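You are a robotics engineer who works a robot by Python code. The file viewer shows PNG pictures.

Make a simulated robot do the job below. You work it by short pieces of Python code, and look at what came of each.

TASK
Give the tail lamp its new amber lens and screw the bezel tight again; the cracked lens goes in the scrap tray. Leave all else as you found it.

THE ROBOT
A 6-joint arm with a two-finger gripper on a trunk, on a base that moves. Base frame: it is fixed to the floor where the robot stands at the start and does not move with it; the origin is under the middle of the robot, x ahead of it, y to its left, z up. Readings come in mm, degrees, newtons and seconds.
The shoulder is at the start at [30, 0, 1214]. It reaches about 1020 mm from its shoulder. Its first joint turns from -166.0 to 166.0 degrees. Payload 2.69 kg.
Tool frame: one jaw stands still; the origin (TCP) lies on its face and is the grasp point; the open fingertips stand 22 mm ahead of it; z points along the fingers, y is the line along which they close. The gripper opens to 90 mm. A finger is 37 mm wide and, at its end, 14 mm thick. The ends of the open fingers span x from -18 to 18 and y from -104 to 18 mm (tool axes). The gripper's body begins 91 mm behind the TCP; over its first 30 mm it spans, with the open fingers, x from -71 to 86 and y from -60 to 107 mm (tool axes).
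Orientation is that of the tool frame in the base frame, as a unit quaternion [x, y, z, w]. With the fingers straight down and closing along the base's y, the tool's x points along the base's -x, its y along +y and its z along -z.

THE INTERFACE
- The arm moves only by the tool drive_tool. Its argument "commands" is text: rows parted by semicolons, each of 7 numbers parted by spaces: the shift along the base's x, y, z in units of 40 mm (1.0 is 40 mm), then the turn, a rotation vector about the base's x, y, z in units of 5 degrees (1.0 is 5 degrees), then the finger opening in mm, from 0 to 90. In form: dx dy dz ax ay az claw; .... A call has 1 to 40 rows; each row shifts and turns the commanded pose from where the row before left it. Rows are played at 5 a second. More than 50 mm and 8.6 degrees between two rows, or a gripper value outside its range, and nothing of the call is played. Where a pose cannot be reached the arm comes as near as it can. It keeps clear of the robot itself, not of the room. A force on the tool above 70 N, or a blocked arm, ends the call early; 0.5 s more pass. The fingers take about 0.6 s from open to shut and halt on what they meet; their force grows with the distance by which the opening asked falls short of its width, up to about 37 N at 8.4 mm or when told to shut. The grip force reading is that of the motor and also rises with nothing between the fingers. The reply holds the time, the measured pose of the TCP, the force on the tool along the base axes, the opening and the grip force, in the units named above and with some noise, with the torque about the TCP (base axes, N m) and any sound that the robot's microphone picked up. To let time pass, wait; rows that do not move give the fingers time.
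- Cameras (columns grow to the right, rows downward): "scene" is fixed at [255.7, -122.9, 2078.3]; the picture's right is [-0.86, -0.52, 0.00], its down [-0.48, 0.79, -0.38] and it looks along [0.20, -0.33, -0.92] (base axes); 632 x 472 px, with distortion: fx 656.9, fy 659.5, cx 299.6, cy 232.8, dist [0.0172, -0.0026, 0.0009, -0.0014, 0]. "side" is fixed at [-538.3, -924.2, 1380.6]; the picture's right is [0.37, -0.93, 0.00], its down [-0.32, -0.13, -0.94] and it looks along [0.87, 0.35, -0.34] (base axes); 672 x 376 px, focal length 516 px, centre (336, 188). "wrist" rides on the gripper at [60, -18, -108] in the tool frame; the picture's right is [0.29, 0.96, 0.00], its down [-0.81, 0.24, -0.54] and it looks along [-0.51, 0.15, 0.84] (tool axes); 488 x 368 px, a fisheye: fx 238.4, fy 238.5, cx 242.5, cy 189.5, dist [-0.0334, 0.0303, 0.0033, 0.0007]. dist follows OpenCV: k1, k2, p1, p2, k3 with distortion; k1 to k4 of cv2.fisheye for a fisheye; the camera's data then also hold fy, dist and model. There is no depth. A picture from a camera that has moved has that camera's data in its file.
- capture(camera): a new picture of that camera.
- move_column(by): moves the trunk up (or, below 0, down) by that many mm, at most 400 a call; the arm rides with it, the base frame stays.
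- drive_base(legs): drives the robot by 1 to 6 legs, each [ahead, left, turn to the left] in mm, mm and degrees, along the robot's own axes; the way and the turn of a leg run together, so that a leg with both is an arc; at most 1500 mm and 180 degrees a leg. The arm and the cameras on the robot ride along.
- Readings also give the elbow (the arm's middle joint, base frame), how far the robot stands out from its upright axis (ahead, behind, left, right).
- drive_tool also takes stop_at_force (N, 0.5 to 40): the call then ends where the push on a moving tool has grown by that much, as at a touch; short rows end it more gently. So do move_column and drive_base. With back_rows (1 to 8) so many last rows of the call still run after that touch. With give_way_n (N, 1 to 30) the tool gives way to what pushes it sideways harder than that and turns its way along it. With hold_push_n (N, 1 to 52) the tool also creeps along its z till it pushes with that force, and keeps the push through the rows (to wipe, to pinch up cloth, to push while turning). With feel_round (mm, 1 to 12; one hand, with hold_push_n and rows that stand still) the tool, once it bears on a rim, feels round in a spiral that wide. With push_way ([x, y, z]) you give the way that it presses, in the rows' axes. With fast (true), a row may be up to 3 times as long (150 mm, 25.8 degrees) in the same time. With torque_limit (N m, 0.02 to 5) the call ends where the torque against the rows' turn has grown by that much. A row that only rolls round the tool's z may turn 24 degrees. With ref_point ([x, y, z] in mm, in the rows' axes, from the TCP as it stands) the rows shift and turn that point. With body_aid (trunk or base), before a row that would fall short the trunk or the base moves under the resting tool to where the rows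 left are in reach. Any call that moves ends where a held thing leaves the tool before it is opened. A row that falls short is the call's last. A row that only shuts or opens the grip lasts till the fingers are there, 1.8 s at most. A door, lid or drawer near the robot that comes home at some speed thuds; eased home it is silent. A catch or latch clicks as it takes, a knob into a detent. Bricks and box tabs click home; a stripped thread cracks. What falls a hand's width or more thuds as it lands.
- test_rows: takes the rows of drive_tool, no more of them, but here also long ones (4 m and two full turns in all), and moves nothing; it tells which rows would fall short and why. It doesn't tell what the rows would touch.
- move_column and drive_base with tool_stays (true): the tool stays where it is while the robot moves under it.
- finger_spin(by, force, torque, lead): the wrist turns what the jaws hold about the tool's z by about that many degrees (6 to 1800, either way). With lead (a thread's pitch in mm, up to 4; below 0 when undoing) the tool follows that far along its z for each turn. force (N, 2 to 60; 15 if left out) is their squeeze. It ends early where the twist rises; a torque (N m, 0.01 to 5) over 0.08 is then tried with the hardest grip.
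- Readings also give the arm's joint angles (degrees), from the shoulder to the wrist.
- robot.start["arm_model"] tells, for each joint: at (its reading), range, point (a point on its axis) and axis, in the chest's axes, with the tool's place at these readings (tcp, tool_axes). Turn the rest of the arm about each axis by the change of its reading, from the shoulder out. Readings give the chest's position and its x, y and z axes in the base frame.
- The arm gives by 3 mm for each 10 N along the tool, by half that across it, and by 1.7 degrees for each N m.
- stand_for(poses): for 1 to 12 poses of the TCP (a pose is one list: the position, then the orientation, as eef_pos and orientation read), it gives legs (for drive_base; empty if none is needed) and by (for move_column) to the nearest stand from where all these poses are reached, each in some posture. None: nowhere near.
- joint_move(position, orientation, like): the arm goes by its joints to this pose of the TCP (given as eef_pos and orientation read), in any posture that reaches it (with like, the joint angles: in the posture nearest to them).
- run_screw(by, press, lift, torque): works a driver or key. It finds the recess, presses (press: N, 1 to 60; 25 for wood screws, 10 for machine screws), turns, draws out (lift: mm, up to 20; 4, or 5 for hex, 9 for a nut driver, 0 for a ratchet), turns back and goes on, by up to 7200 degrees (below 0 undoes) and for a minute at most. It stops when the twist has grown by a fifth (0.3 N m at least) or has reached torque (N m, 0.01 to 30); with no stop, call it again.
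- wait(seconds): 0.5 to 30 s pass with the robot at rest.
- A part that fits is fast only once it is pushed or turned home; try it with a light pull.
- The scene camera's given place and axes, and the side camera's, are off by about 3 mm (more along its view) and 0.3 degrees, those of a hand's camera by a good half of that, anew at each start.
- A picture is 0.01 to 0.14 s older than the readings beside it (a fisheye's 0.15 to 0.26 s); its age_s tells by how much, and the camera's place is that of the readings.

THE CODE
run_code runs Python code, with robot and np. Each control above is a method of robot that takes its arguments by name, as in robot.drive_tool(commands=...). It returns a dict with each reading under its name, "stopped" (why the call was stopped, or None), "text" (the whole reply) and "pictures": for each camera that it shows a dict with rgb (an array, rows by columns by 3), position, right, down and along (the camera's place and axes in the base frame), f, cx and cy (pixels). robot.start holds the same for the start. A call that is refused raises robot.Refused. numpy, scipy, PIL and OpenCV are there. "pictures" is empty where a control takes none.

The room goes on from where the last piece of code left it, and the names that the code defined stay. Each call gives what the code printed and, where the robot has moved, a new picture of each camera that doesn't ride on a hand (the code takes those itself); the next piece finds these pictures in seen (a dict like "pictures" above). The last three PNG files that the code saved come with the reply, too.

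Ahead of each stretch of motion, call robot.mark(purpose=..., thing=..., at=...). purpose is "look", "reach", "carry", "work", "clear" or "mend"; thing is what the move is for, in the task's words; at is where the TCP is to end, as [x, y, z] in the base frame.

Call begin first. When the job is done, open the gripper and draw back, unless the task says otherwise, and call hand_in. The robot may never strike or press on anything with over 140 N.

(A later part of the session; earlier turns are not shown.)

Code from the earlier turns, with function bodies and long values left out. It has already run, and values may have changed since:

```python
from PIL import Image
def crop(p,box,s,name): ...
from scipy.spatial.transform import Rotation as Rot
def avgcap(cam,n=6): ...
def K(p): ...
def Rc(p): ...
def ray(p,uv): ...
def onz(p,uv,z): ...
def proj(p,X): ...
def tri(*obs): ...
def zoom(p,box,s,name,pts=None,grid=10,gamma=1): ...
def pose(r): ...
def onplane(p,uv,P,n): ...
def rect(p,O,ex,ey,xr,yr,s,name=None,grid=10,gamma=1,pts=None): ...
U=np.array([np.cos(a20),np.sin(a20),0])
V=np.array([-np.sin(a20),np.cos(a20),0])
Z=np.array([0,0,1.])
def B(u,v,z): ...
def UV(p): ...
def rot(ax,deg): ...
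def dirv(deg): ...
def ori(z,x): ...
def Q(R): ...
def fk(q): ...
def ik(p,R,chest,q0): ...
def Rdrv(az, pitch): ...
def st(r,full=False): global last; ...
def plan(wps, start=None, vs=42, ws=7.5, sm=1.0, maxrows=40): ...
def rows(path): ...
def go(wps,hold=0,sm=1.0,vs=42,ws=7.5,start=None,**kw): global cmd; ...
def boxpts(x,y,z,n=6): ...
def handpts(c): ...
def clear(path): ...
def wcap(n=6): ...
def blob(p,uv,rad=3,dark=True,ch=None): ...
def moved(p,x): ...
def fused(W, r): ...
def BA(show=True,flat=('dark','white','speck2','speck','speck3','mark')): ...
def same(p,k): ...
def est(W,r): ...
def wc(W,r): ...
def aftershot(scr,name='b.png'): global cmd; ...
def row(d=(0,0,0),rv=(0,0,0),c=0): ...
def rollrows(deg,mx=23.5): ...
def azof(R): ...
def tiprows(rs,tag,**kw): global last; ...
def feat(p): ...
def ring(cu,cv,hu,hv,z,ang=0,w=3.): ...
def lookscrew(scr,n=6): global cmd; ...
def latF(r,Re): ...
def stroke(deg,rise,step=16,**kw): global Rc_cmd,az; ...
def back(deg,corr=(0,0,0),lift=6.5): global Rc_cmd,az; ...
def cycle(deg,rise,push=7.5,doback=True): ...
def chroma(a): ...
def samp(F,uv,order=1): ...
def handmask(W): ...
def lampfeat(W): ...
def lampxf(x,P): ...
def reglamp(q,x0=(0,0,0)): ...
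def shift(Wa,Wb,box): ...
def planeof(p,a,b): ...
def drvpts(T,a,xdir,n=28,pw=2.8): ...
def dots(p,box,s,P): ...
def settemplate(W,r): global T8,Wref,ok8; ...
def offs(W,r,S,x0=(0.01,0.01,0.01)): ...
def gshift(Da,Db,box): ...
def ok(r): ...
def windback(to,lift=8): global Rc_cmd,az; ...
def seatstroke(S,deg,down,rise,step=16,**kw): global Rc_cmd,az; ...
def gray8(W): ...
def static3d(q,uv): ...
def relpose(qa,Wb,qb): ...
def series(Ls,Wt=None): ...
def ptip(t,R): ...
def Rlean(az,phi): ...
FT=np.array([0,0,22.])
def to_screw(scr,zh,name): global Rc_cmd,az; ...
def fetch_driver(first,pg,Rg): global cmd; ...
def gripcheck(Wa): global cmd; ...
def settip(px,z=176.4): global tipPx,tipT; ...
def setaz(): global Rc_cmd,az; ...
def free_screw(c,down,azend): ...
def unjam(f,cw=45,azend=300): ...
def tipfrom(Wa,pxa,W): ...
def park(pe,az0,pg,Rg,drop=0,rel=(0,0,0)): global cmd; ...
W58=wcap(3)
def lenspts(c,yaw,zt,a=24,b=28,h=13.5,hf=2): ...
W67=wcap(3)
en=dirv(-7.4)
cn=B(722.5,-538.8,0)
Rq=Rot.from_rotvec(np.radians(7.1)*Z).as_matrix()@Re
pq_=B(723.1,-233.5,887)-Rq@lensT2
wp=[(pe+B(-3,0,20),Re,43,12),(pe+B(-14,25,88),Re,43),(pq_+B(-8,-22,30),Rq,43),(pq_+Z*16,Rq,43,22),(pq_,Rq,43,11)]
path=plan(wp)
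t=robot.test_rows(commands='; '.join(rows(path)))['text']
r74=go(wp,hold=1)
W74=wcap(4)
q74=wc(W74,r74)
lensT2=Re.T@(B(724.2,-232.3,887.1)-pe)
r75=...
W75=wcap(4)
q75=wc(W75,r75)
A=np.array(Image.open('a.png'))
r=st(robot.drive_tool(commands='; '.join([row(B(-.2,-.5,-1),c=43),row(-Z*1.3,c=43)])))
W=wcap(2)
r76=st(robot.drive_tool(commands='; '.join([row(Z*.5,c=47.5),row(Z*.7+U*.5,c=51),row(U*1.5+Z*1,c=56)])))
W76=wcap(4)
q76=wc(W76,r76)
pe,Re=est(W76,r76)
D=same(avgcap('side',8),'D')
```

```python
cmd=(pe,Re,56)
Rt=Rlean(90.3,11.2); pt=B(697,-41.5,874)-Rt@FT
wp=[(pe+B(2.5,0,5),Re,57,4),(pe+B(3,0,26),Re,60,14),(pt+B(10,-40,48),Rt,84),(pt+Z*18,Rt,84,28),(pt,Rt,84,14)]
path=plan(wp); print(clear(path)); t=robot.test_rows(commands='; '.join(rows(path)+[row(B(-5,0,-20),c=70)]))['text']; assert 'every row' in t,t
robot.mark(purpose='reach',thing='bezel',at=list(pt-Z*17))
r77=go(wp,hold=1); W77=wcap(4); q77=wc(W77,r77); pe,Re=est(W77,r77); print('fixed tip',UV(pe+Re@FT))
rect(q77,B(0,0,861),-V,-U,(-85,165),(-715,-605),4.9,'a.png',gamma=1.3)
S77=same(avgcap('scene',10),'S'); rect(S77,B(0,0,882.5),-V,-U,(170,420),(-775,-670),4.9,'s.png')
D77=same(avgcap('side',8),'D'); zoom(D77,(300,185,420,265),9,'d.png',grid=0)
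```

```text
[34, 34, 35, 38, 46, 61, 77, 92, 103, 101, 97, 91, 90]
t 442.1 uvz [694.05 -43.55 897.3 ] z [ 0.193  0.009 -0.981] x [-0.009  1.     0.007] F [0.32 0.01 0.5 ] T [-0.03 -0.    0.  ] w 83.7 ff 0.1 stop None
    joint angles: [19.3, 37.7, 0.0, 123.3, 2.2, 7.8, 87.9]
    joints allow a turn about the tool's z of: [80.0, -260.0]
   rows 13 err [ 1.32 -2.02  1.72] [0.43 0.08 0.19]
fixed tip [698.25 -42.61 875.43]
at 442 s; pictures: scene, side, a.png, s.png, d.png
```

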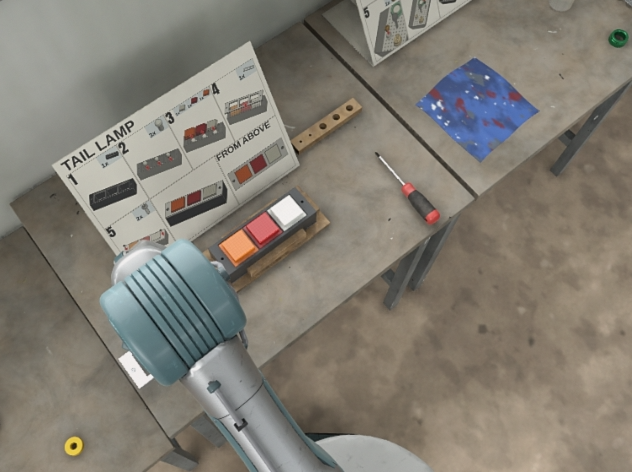

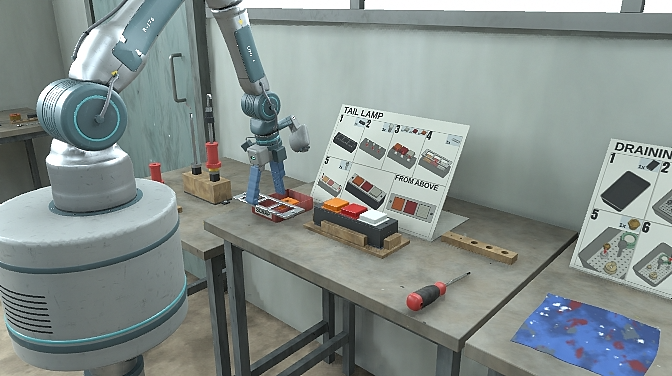

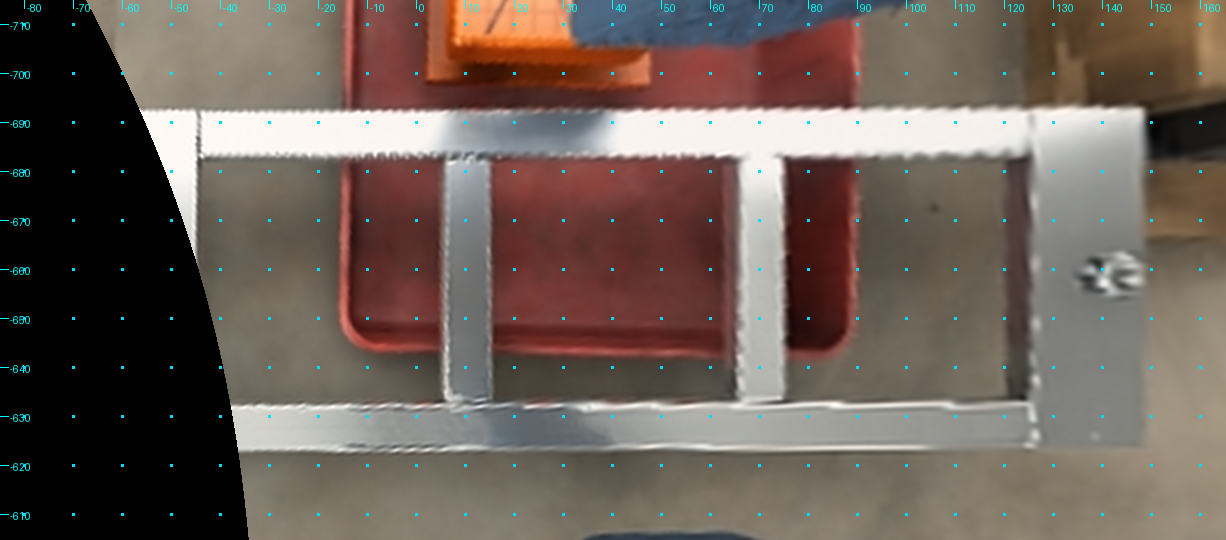

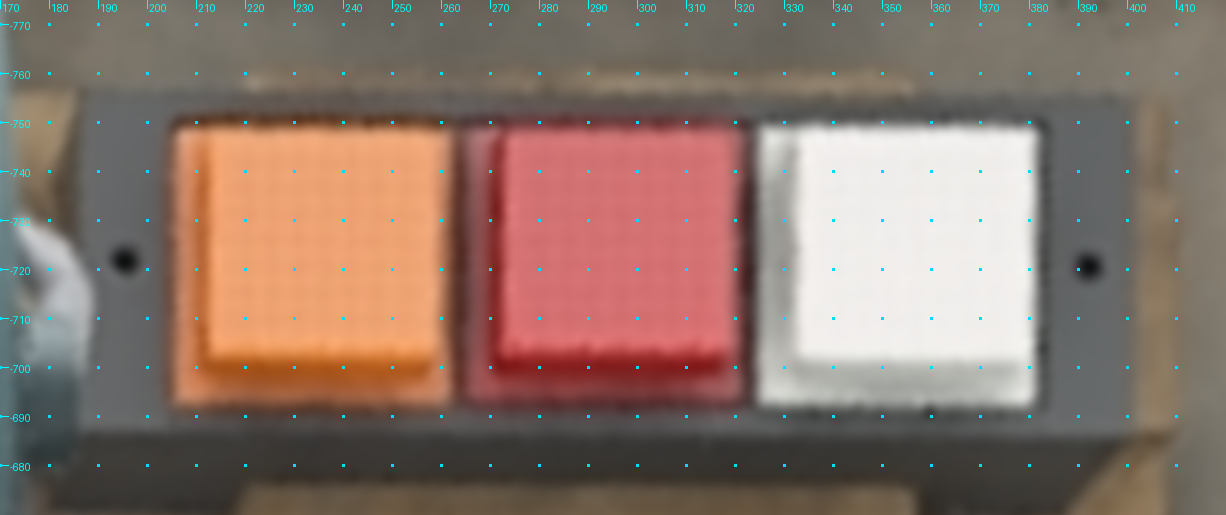

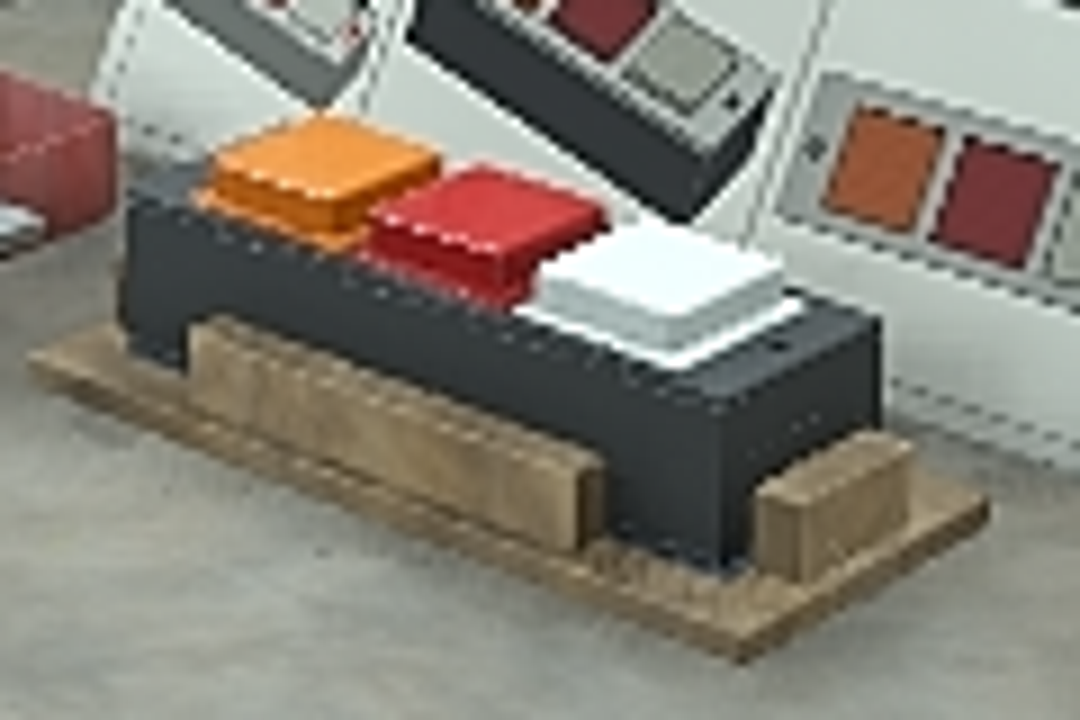

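```python
cmd=(pe,Re,84)
pg=B(693.2,-40.5,856.4)-Rt@FT
r=go([(pg+B(1.5,0,6),Rt,80,6),(pg,Rt,76,3)],sm=.5,hold=1)
W=wcap(3); pe,Re=est(W,r); print('fixed tip',UV(pe+Re@FT))
d=pg-pe; d=B(UV(d)[0]-.8,0,UV(d)[2]); assert np.linalg.norm(d)<4.5 and np.linalg.norm(r['contact_force'])<4
r78=st(robot.drive_tool(commands='; '.join([row(d*.8,c=72.5),row(c=69),row(c=64.5),row(c=64.5),row(c=64.5)])))
W78=wcap(4); q78=wc(W78,r78); pe,Re=est(W78,r78); print('fixed tip',UV(pe+Re@FT))
zoom(W58,(100,0,320,290),3.3,'a.png',grid=20); A=np.array(Image.open('a.png')); zoom(W78,(100,0,320,290),3.3,'a.png',grid=20); Image.fromarray(np.hstack([A,np.array(Image.open('a.png'))])).save('a.png')
D=same(avgcap('side',8),'D'); zoom(D,(228,170,340,235),10,'d.png',grid=0)
```

```text
t 443.6 uvz [688.73 -38.88 877.4 ] z [ 0.198 -0.002 -0.98 ] x [-0.     1.    -0.002] F [-0.84  0.55  0.4 ] T [-0.03  0.01 -0.01] w 76.8 ff 0.1 stop None
    joint angles: [18.6, 40.2, 0.0, 124.0, -5.0, 4.2, 96.1]
    joints allow a turn about the tool's z of: [80.0, -280.0]
   rows 7 err [-0.19  1.64 -0.58] [-0.13 -0.2  -0.28]
fixed tip [692.95 -38.78 855.45]
t 445.2 uvz [687.96 -38.21 877.3 ] z [ 0.193 -0.002 -0.981] x [-0.     1.    -0.002] F [-0.66 -0.24  0.2 ] T [-0.    0.04  0.04] w 68.5 ff 15.8 stop None
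    mean force: [-0.51, 0.04, 0.54]
    joint angles: [18.5, 40.1, 0.0, 124.0, -4.7, 4.5, 96.0]
    joints allow a turn about the tool's z of: [80.0, -280.0]
fixed tip [692.64 -38.45 855.11]
at 445 s; pictures: scene, side, a.png, d.png
```

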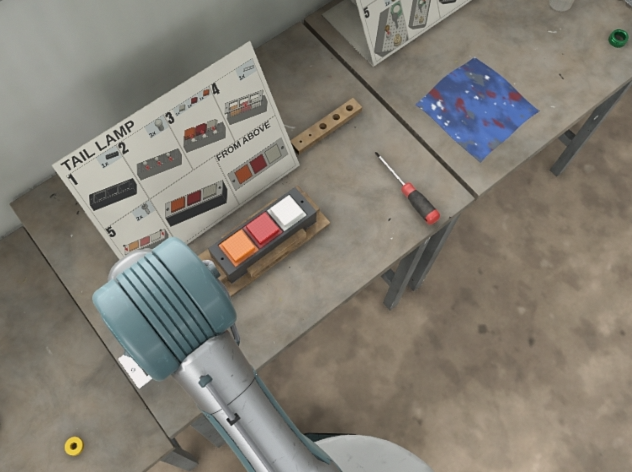

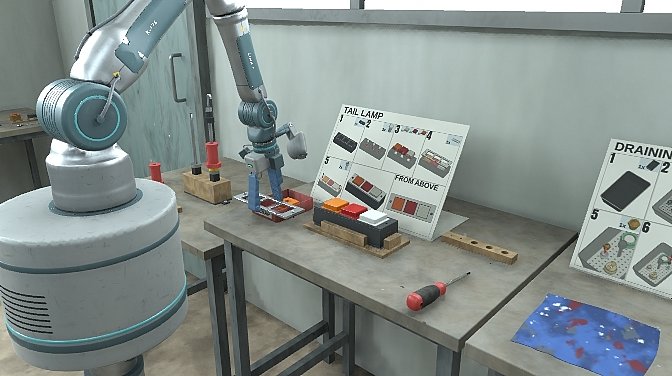

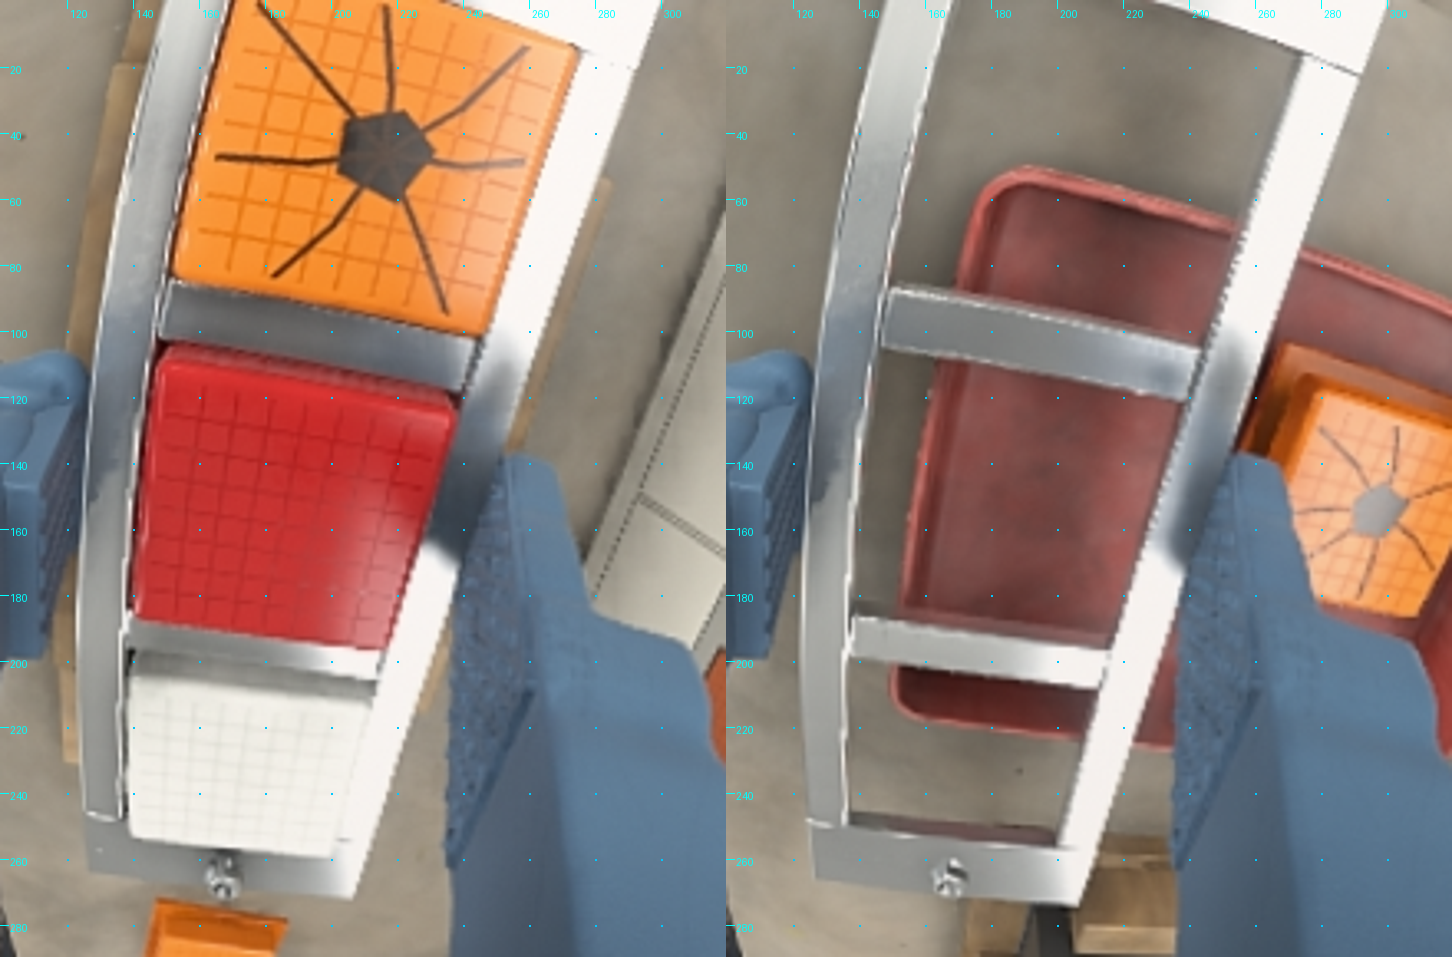

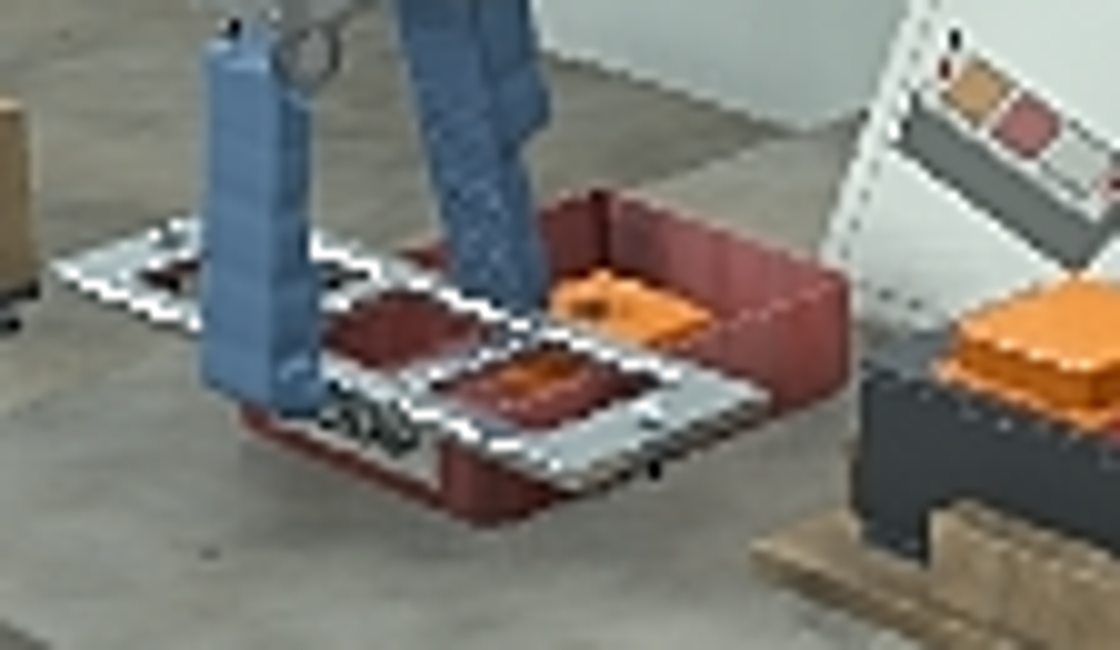

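```python
cmd=(pe,Re,64.5)
Rh=Rot.from_rotvec(np.radians(-.5)*Z).as_matrix()@Re; ph=B(756.3,-291.3,901.5)-Rh@FT
wp=[(pe+Z*14,Re,64.5,8),(pe+B(4,-4,68),Re,64.5,26),(ph+B(-4,12,27),Rh,64.5,32),(ph+Z*17,Rh,64.5,16),(ph,Rh,64.5,9)]
path=plan(wp); print(clear(path)); print([UV(p+R@FT).round().astype(int).tolist() for p,R,c in path]); t=robot.test_rows(commands='; '.join(rows(path)))['text']; assert 'every row' in t,t
robot.mark(purpose='carry',thing='bezel',at=list(ph-Z*18))
r79=go(wp,hold=1); W79=wcap(8); q79=wc(W79,r79); pe,Re=est(W79,r79); print('fixed tip',UV(pe+Re@FT))
zoom(W79,(100,0,320,290),4.5,'a.png',grid=20,gamma=.8)
D79=same(avgcap('side',10),'D'); zoom(D79,(300,180,420,260),10,'d.png',grid=0,gamma=.7)
S79=same(avgcap('scene',10),'S'); zoom(S79,(190,220,260,295),12,'s.png',grid=0)
```

```text
[85, 85, 89, 94, 104, 112, 109, 103, 97, 92, 86, 80, 74, 68, 61, 56, 52, 52]
[[693, -38, 855], [693, -38, 856], [693, -38, 862], [693, -39, 874], [695, -41, 897], [697, -46, 919], [703, -71, 924], [710, -101, 924], [718, -131, 925], [725, -161, 926], [732, -191, 926], [739, -221, 927], [746, -251, 928], [752, -278, 927], [756, -290, 919], [756, -291, 910], [756, -291, 903], [756, -291, 902]]
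t 449.1 uvz [ 751.25 -291.33  924.2 ] z [ 0.199 -0.001 -0.98 ] x [ 0.007  1.    -0.   ] F [ 0.71 -0.49 -1.3 ] T [ 0.   -0.04  0.03] w 68.5 ff 15.3 stop None
    joint angles: [45.9, 43.0, 0.0, 102.6, 12.0, 24.3, 53.8]
    joints allow a turn about the tool's z of: [120.0, -220.0]
   rows 18 err [-0.8  -0.09  1.12] [ 0.09 -0.3   0.02]
fixed tip [ 755.82 -291.21  903.06]
at 449 s; pictures: scene, side, a.png, d.png, s.png
```

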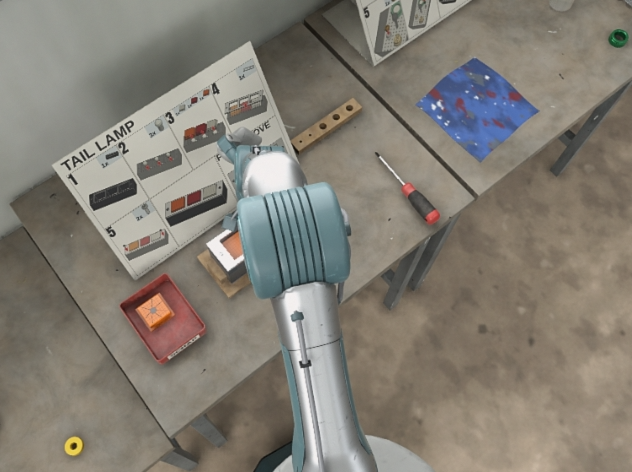

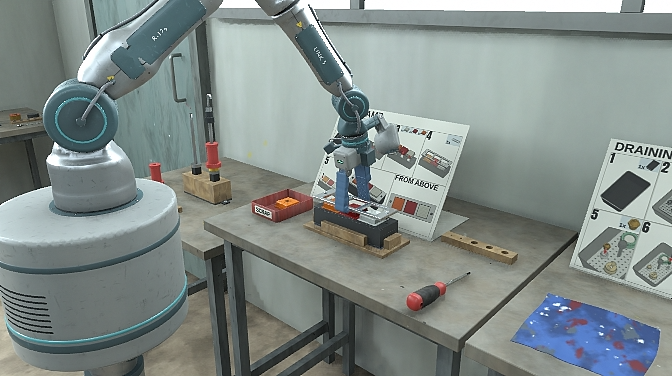

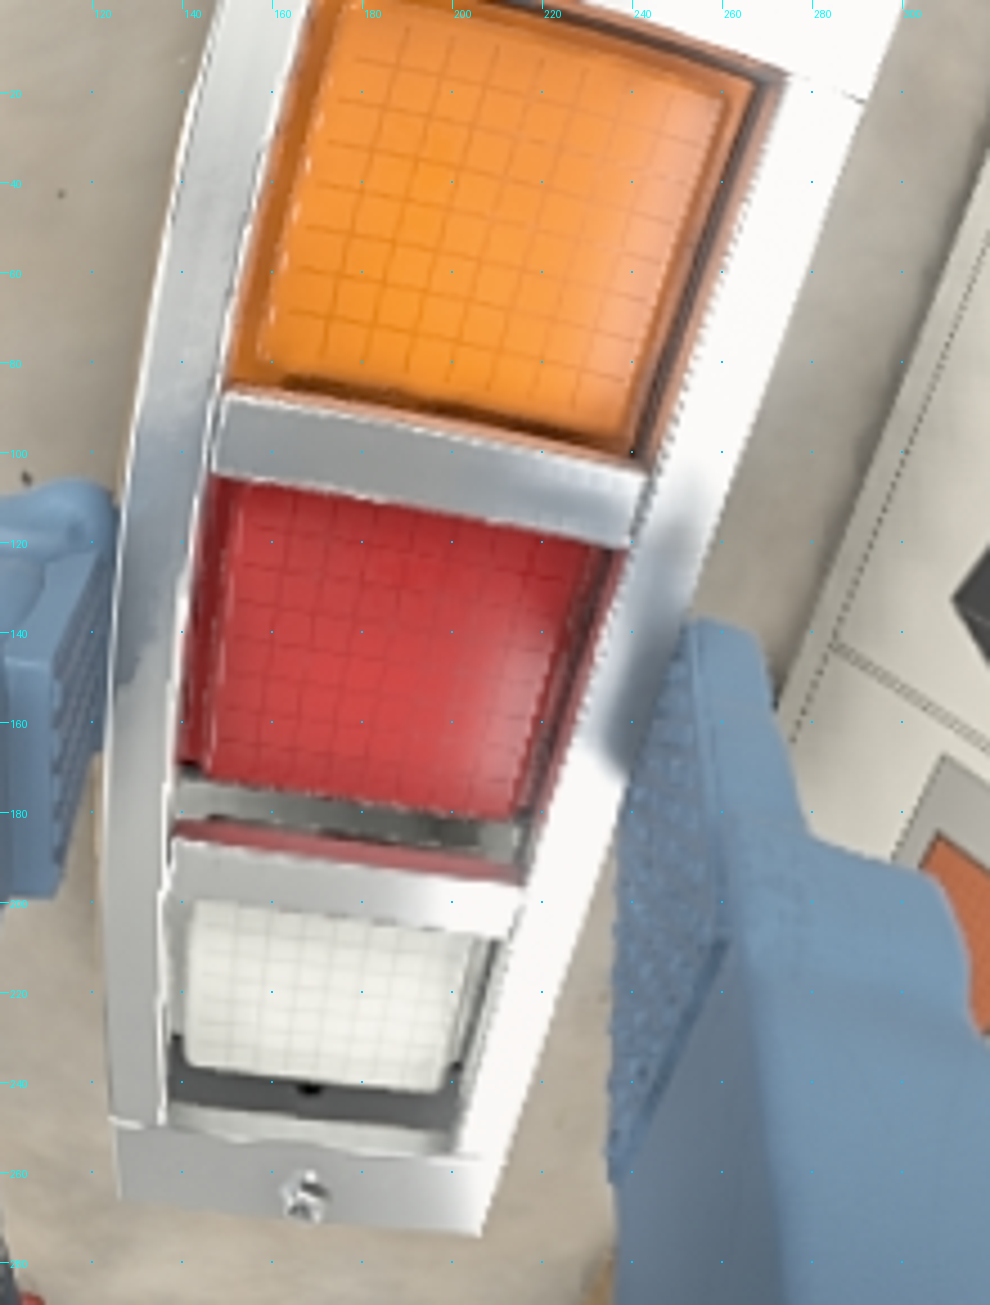

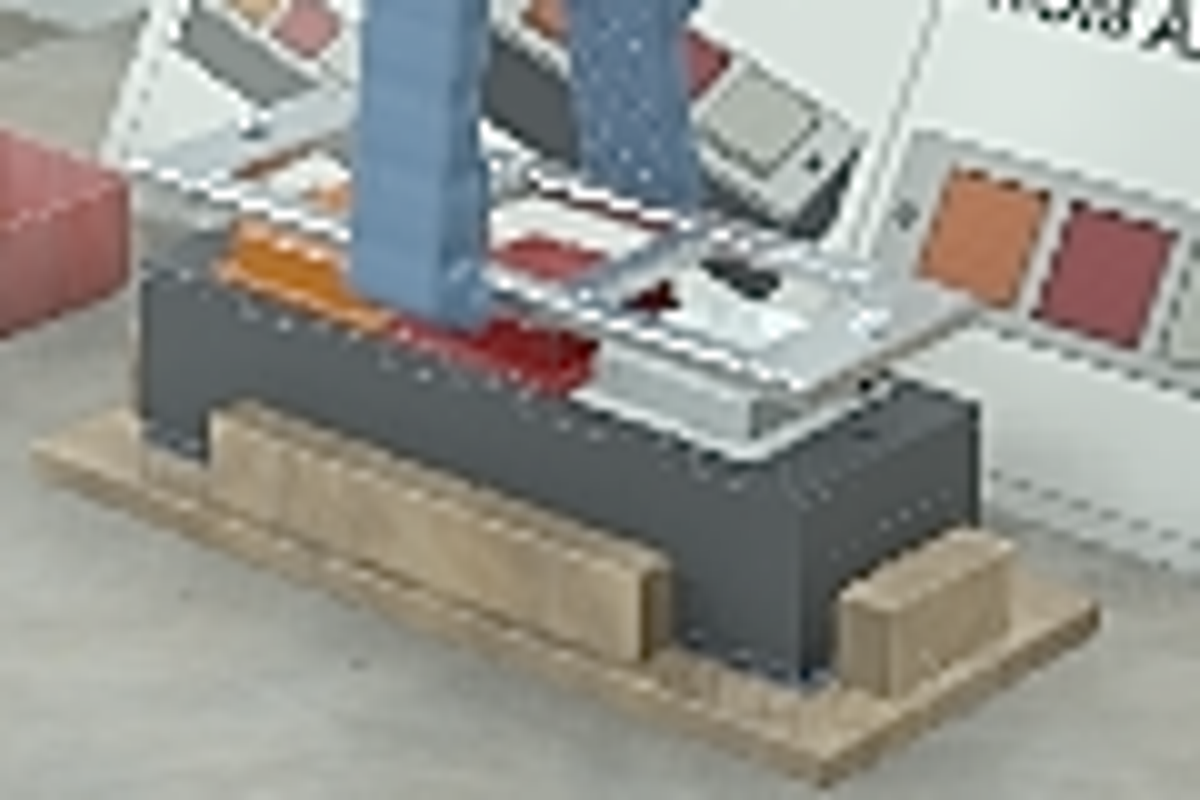

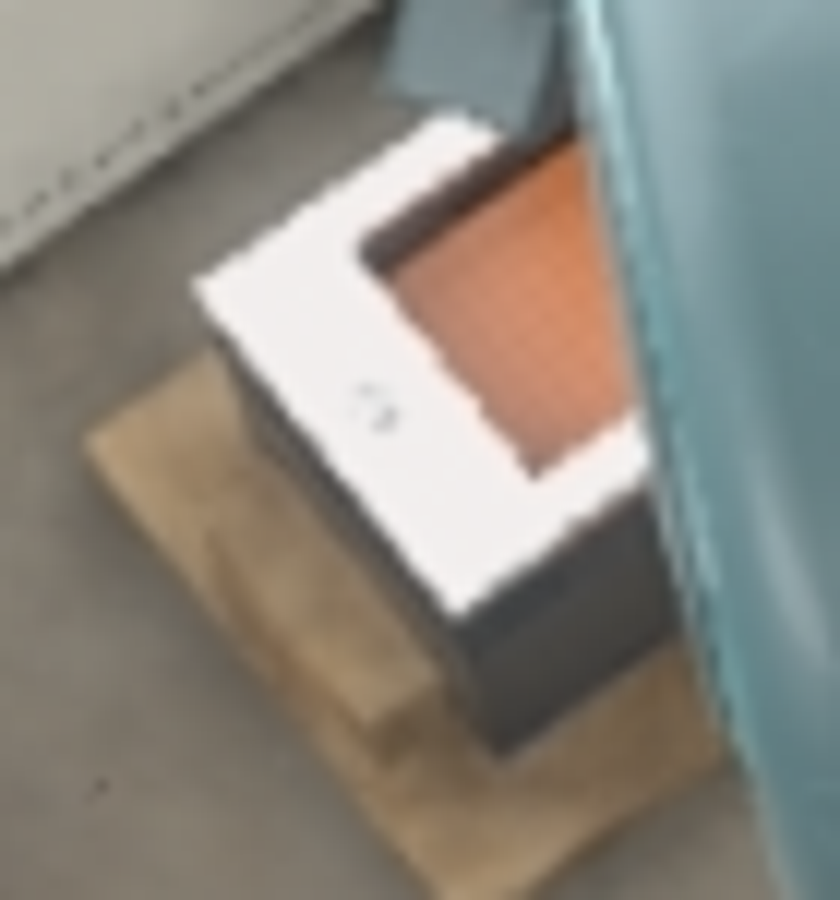

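```python
def three(q,zb,name='a.png'):
    ims=[]
    for z in (zb,894.5,882.5):
        rect(q,B(0,0,z),-V,-U,(190,410),(-762,-682),6,'a.png',gamma=1); ims.append(np.array(Image.open('a.png')))
    Image.fromarray(np.vstack(ims)).save(name)
three(q79,908.3)
rect(S79,B(0,0,908.3),-V,-U,(170,250),(-770,-675),8,'s.png'); A=np.array(Image.open('s.png'))
rect(S77,B(0,0,882.5),-V,-U,(170,250),(-770,-675),8,'s.png'); Image.fromarray(np.hstack([A,np.array(Image.open('s.png'))])).save('s.png')
print(UV(q79['position']))
```

```text
[ 713.85 -231.26 1028.51]
at 449 s; pictures: a.png, s.png
```

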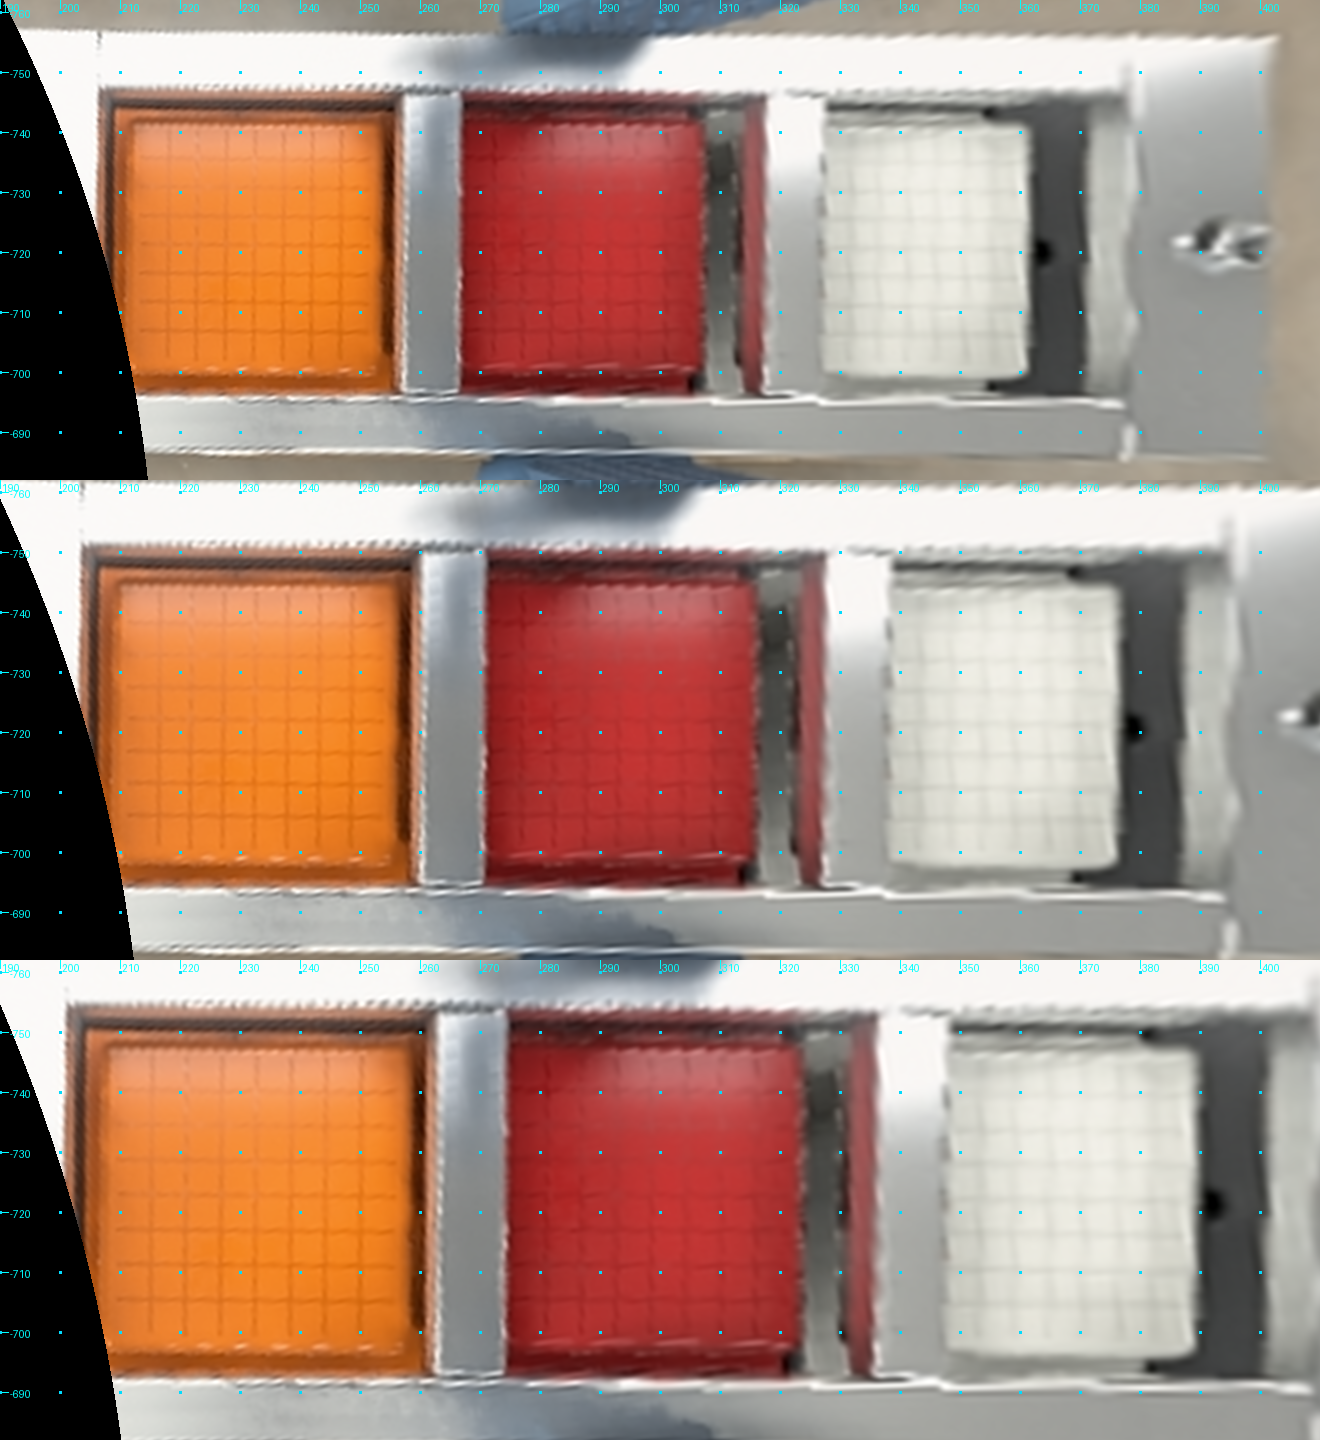

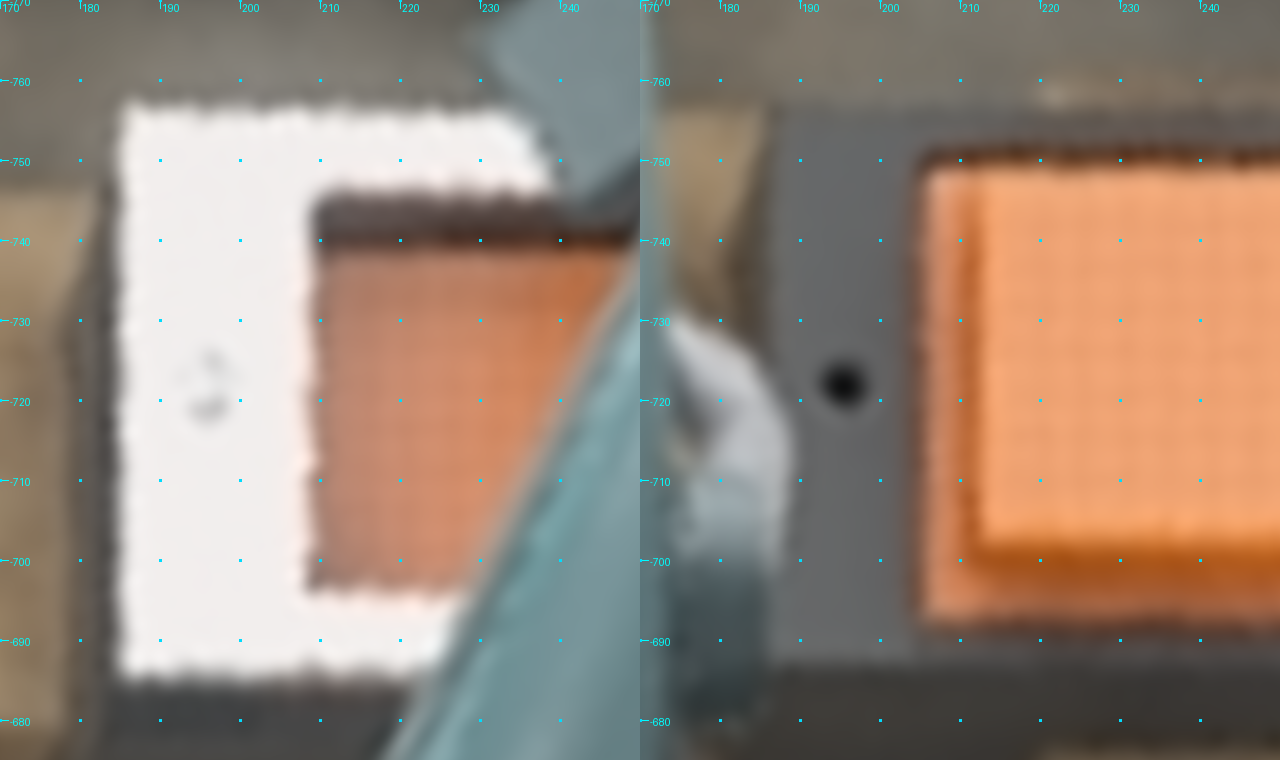

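```python
bezT=Re.T@(B(721.3,-292.2,908.3)-pe)
r80=st(robot.drive_tool(commands='; '.join([row(B(.8,-.4,-2),-Z*.15,64.5)]+[row(-Z*2.5,c=64.5)]*2+[row(-Z*1.5,c=64.5),row(c=64.5)]),ref_point=[float(x) for x in Re@bezT],stop_at_force=2.5))
W80=wcap(8); q80=wc(W80,r80); pe,Re=est(W80,r80); c=UV(pe+Re@bezT); print('bezel',c)
three(q80,908.3+q80['position'][2]-q79['position'][2])
D=same(avgcap('side',10),'D'); zoom(D,(300,180,420,260),10,'d.png',grid=0,gamma=.7)
```

```text
t 450.3 uvz [ 753.11 -292.35  916.2 ] z [ 0.199 -0.001 -0.98 ] x [ 0.007  1.    -0.   ] F [-0.03 -0.22 -0.1 ] T [ 0.01 -0.02  0.02] w 68.5 ff 15.5 stop None
    joint angles: [45.9, 43.9, 0.0, 102.4, 12.4, 23.4, 53.4]
    joints allow a turn about the tool's z of: [120.0, -220.0]
bezel [ 722.34 -293.06  899.88]
at 450 s; pictures: scene, side, a.png, d.png
```

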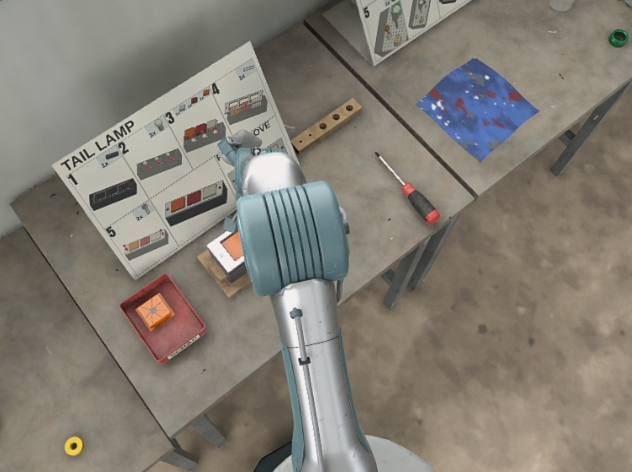

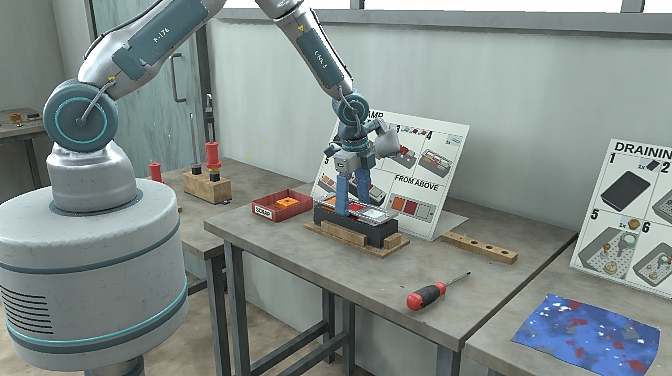

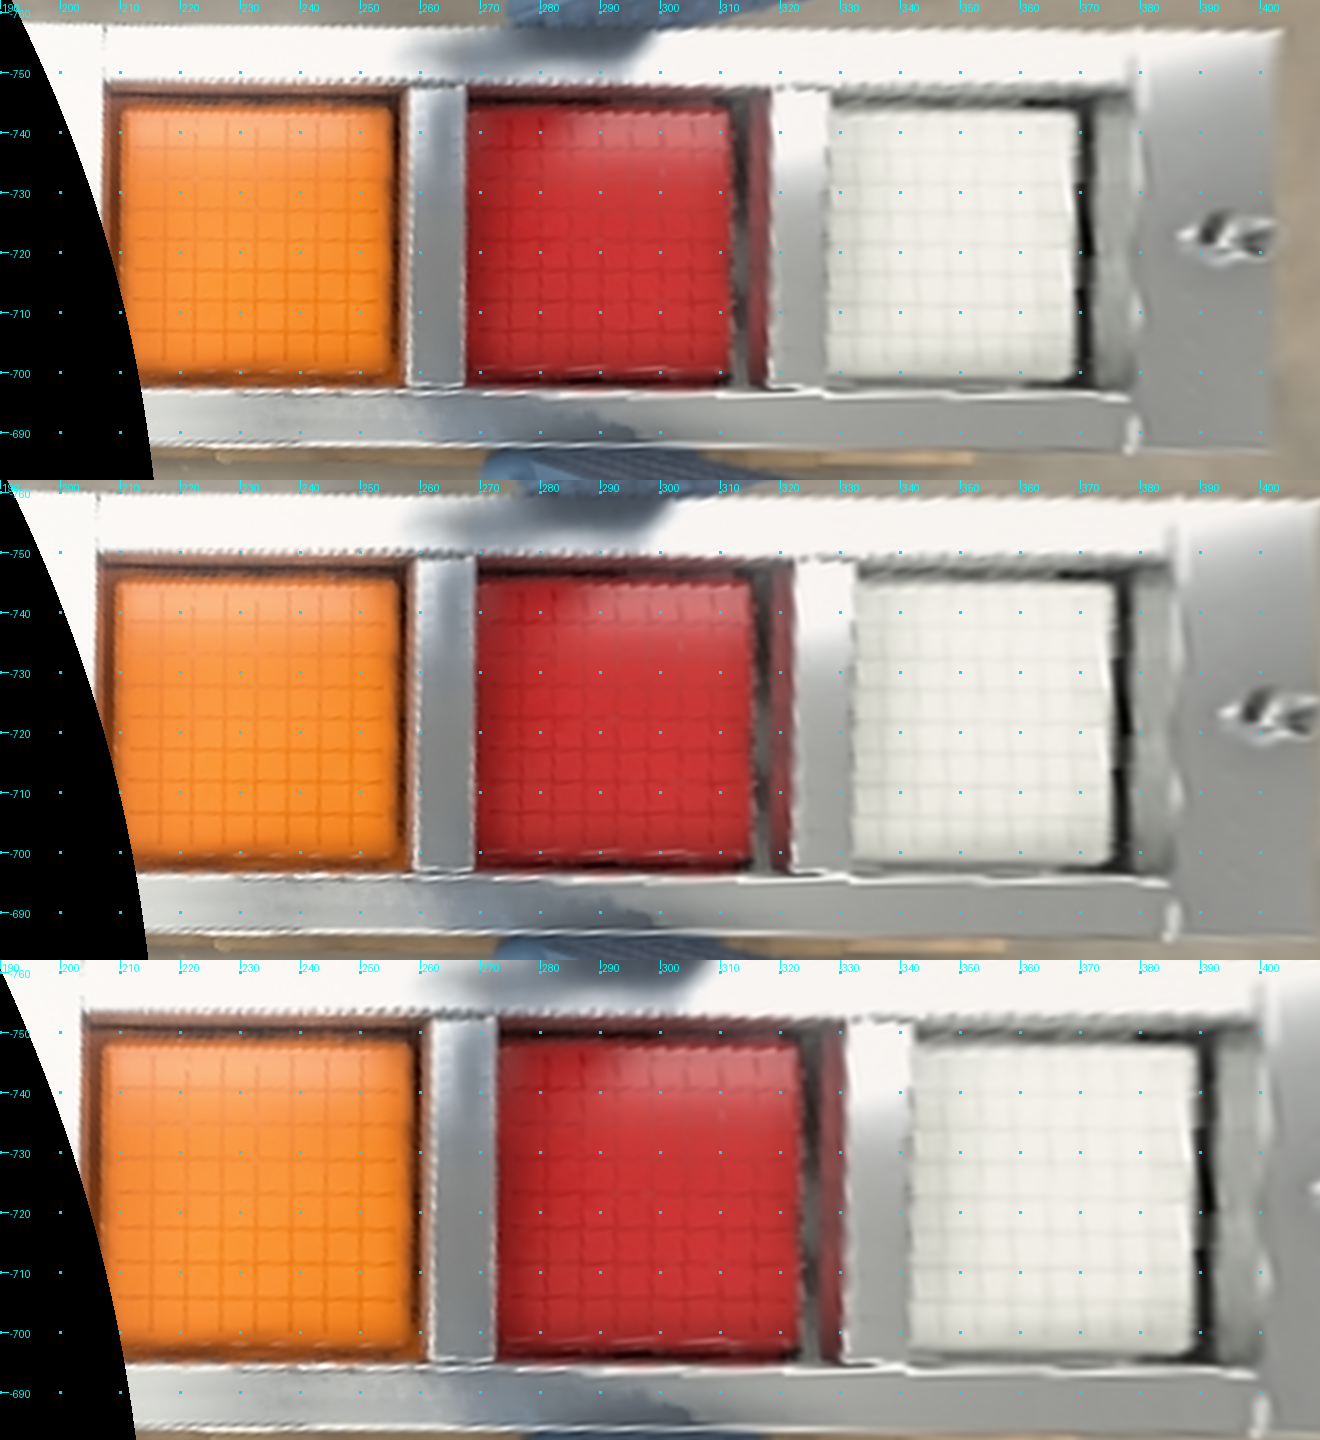

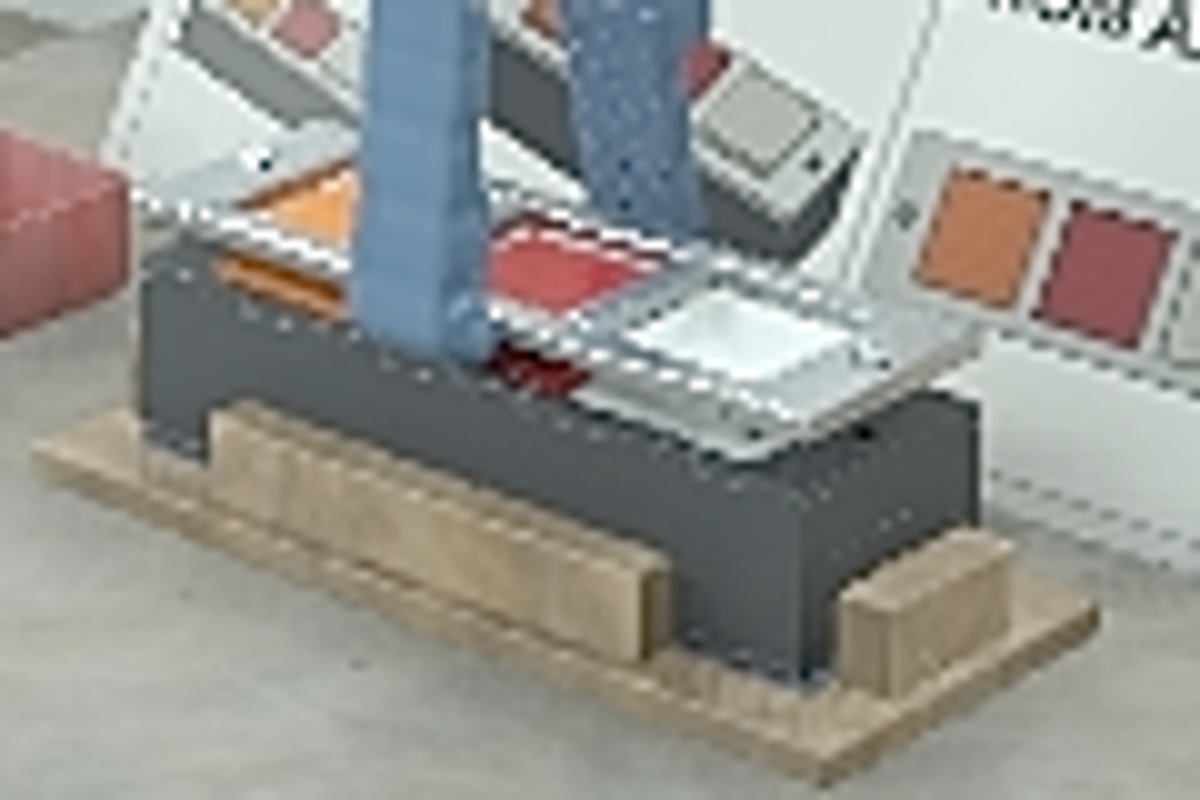

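```python
r81=st(robot.drive_tool(commands='; '.join([row(B(0,.5,-1),c=64.5)]+[row(-Z*1.5,c=64.5)]*9+[row(c=64.5)]),stop_at_force=3))
W81=wcap(8); q81=wc(W81,r81); pe,Re=est(W81,r81); c=UV(pe+Re@bezT); print('bezel',c)
three(q81,908.3+q81['position'][2]-q79['position'][2])
D=same(avgcap('side',10),'D'); zoom(D,(300,180,420,260),10,'d.png',grid=0,gamma=1)
zoom(W58,(135,245,200,285),9,'w.png',grid=0); A=np.array(Image.open('w.png'))
zoom(W81,(135,245,200,285),9,'w.png',grid=0); Image.fromarray(np.hstack([A,np.array(Image.open('w.png'))])).save('w.png')
```

```text
t 452.8 uvz [ 752.46 -291.74  905.3 ] z [ 0.198 -0.003 -0.98 ] x [ 0.007  1.    -0.002] F [-0.4  -0.36  1.4 ] T [-0.01  0.1   0.04] w 68.5 ff 15.7 stop stopped in row 10: the force on the tool changed by as much as was asked; the commanded pose now lies on the row's line, as far along as the tool got
    joint angles: [45.8, 45.1, 0.0, 102.2, 12.6, 22.7, 53.2]
    joints allow a turn about the tool's z of: [120.0, -220.0]
    stopped in row 10: the force on the tool changed by as much as was asked; the commanded pose now lies on the row's line, as far along as the tool got
bezel [ 722.35 -292.43  889.19]
at 453 s; pictures: scene, side, a.png, d.png, w.png
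```

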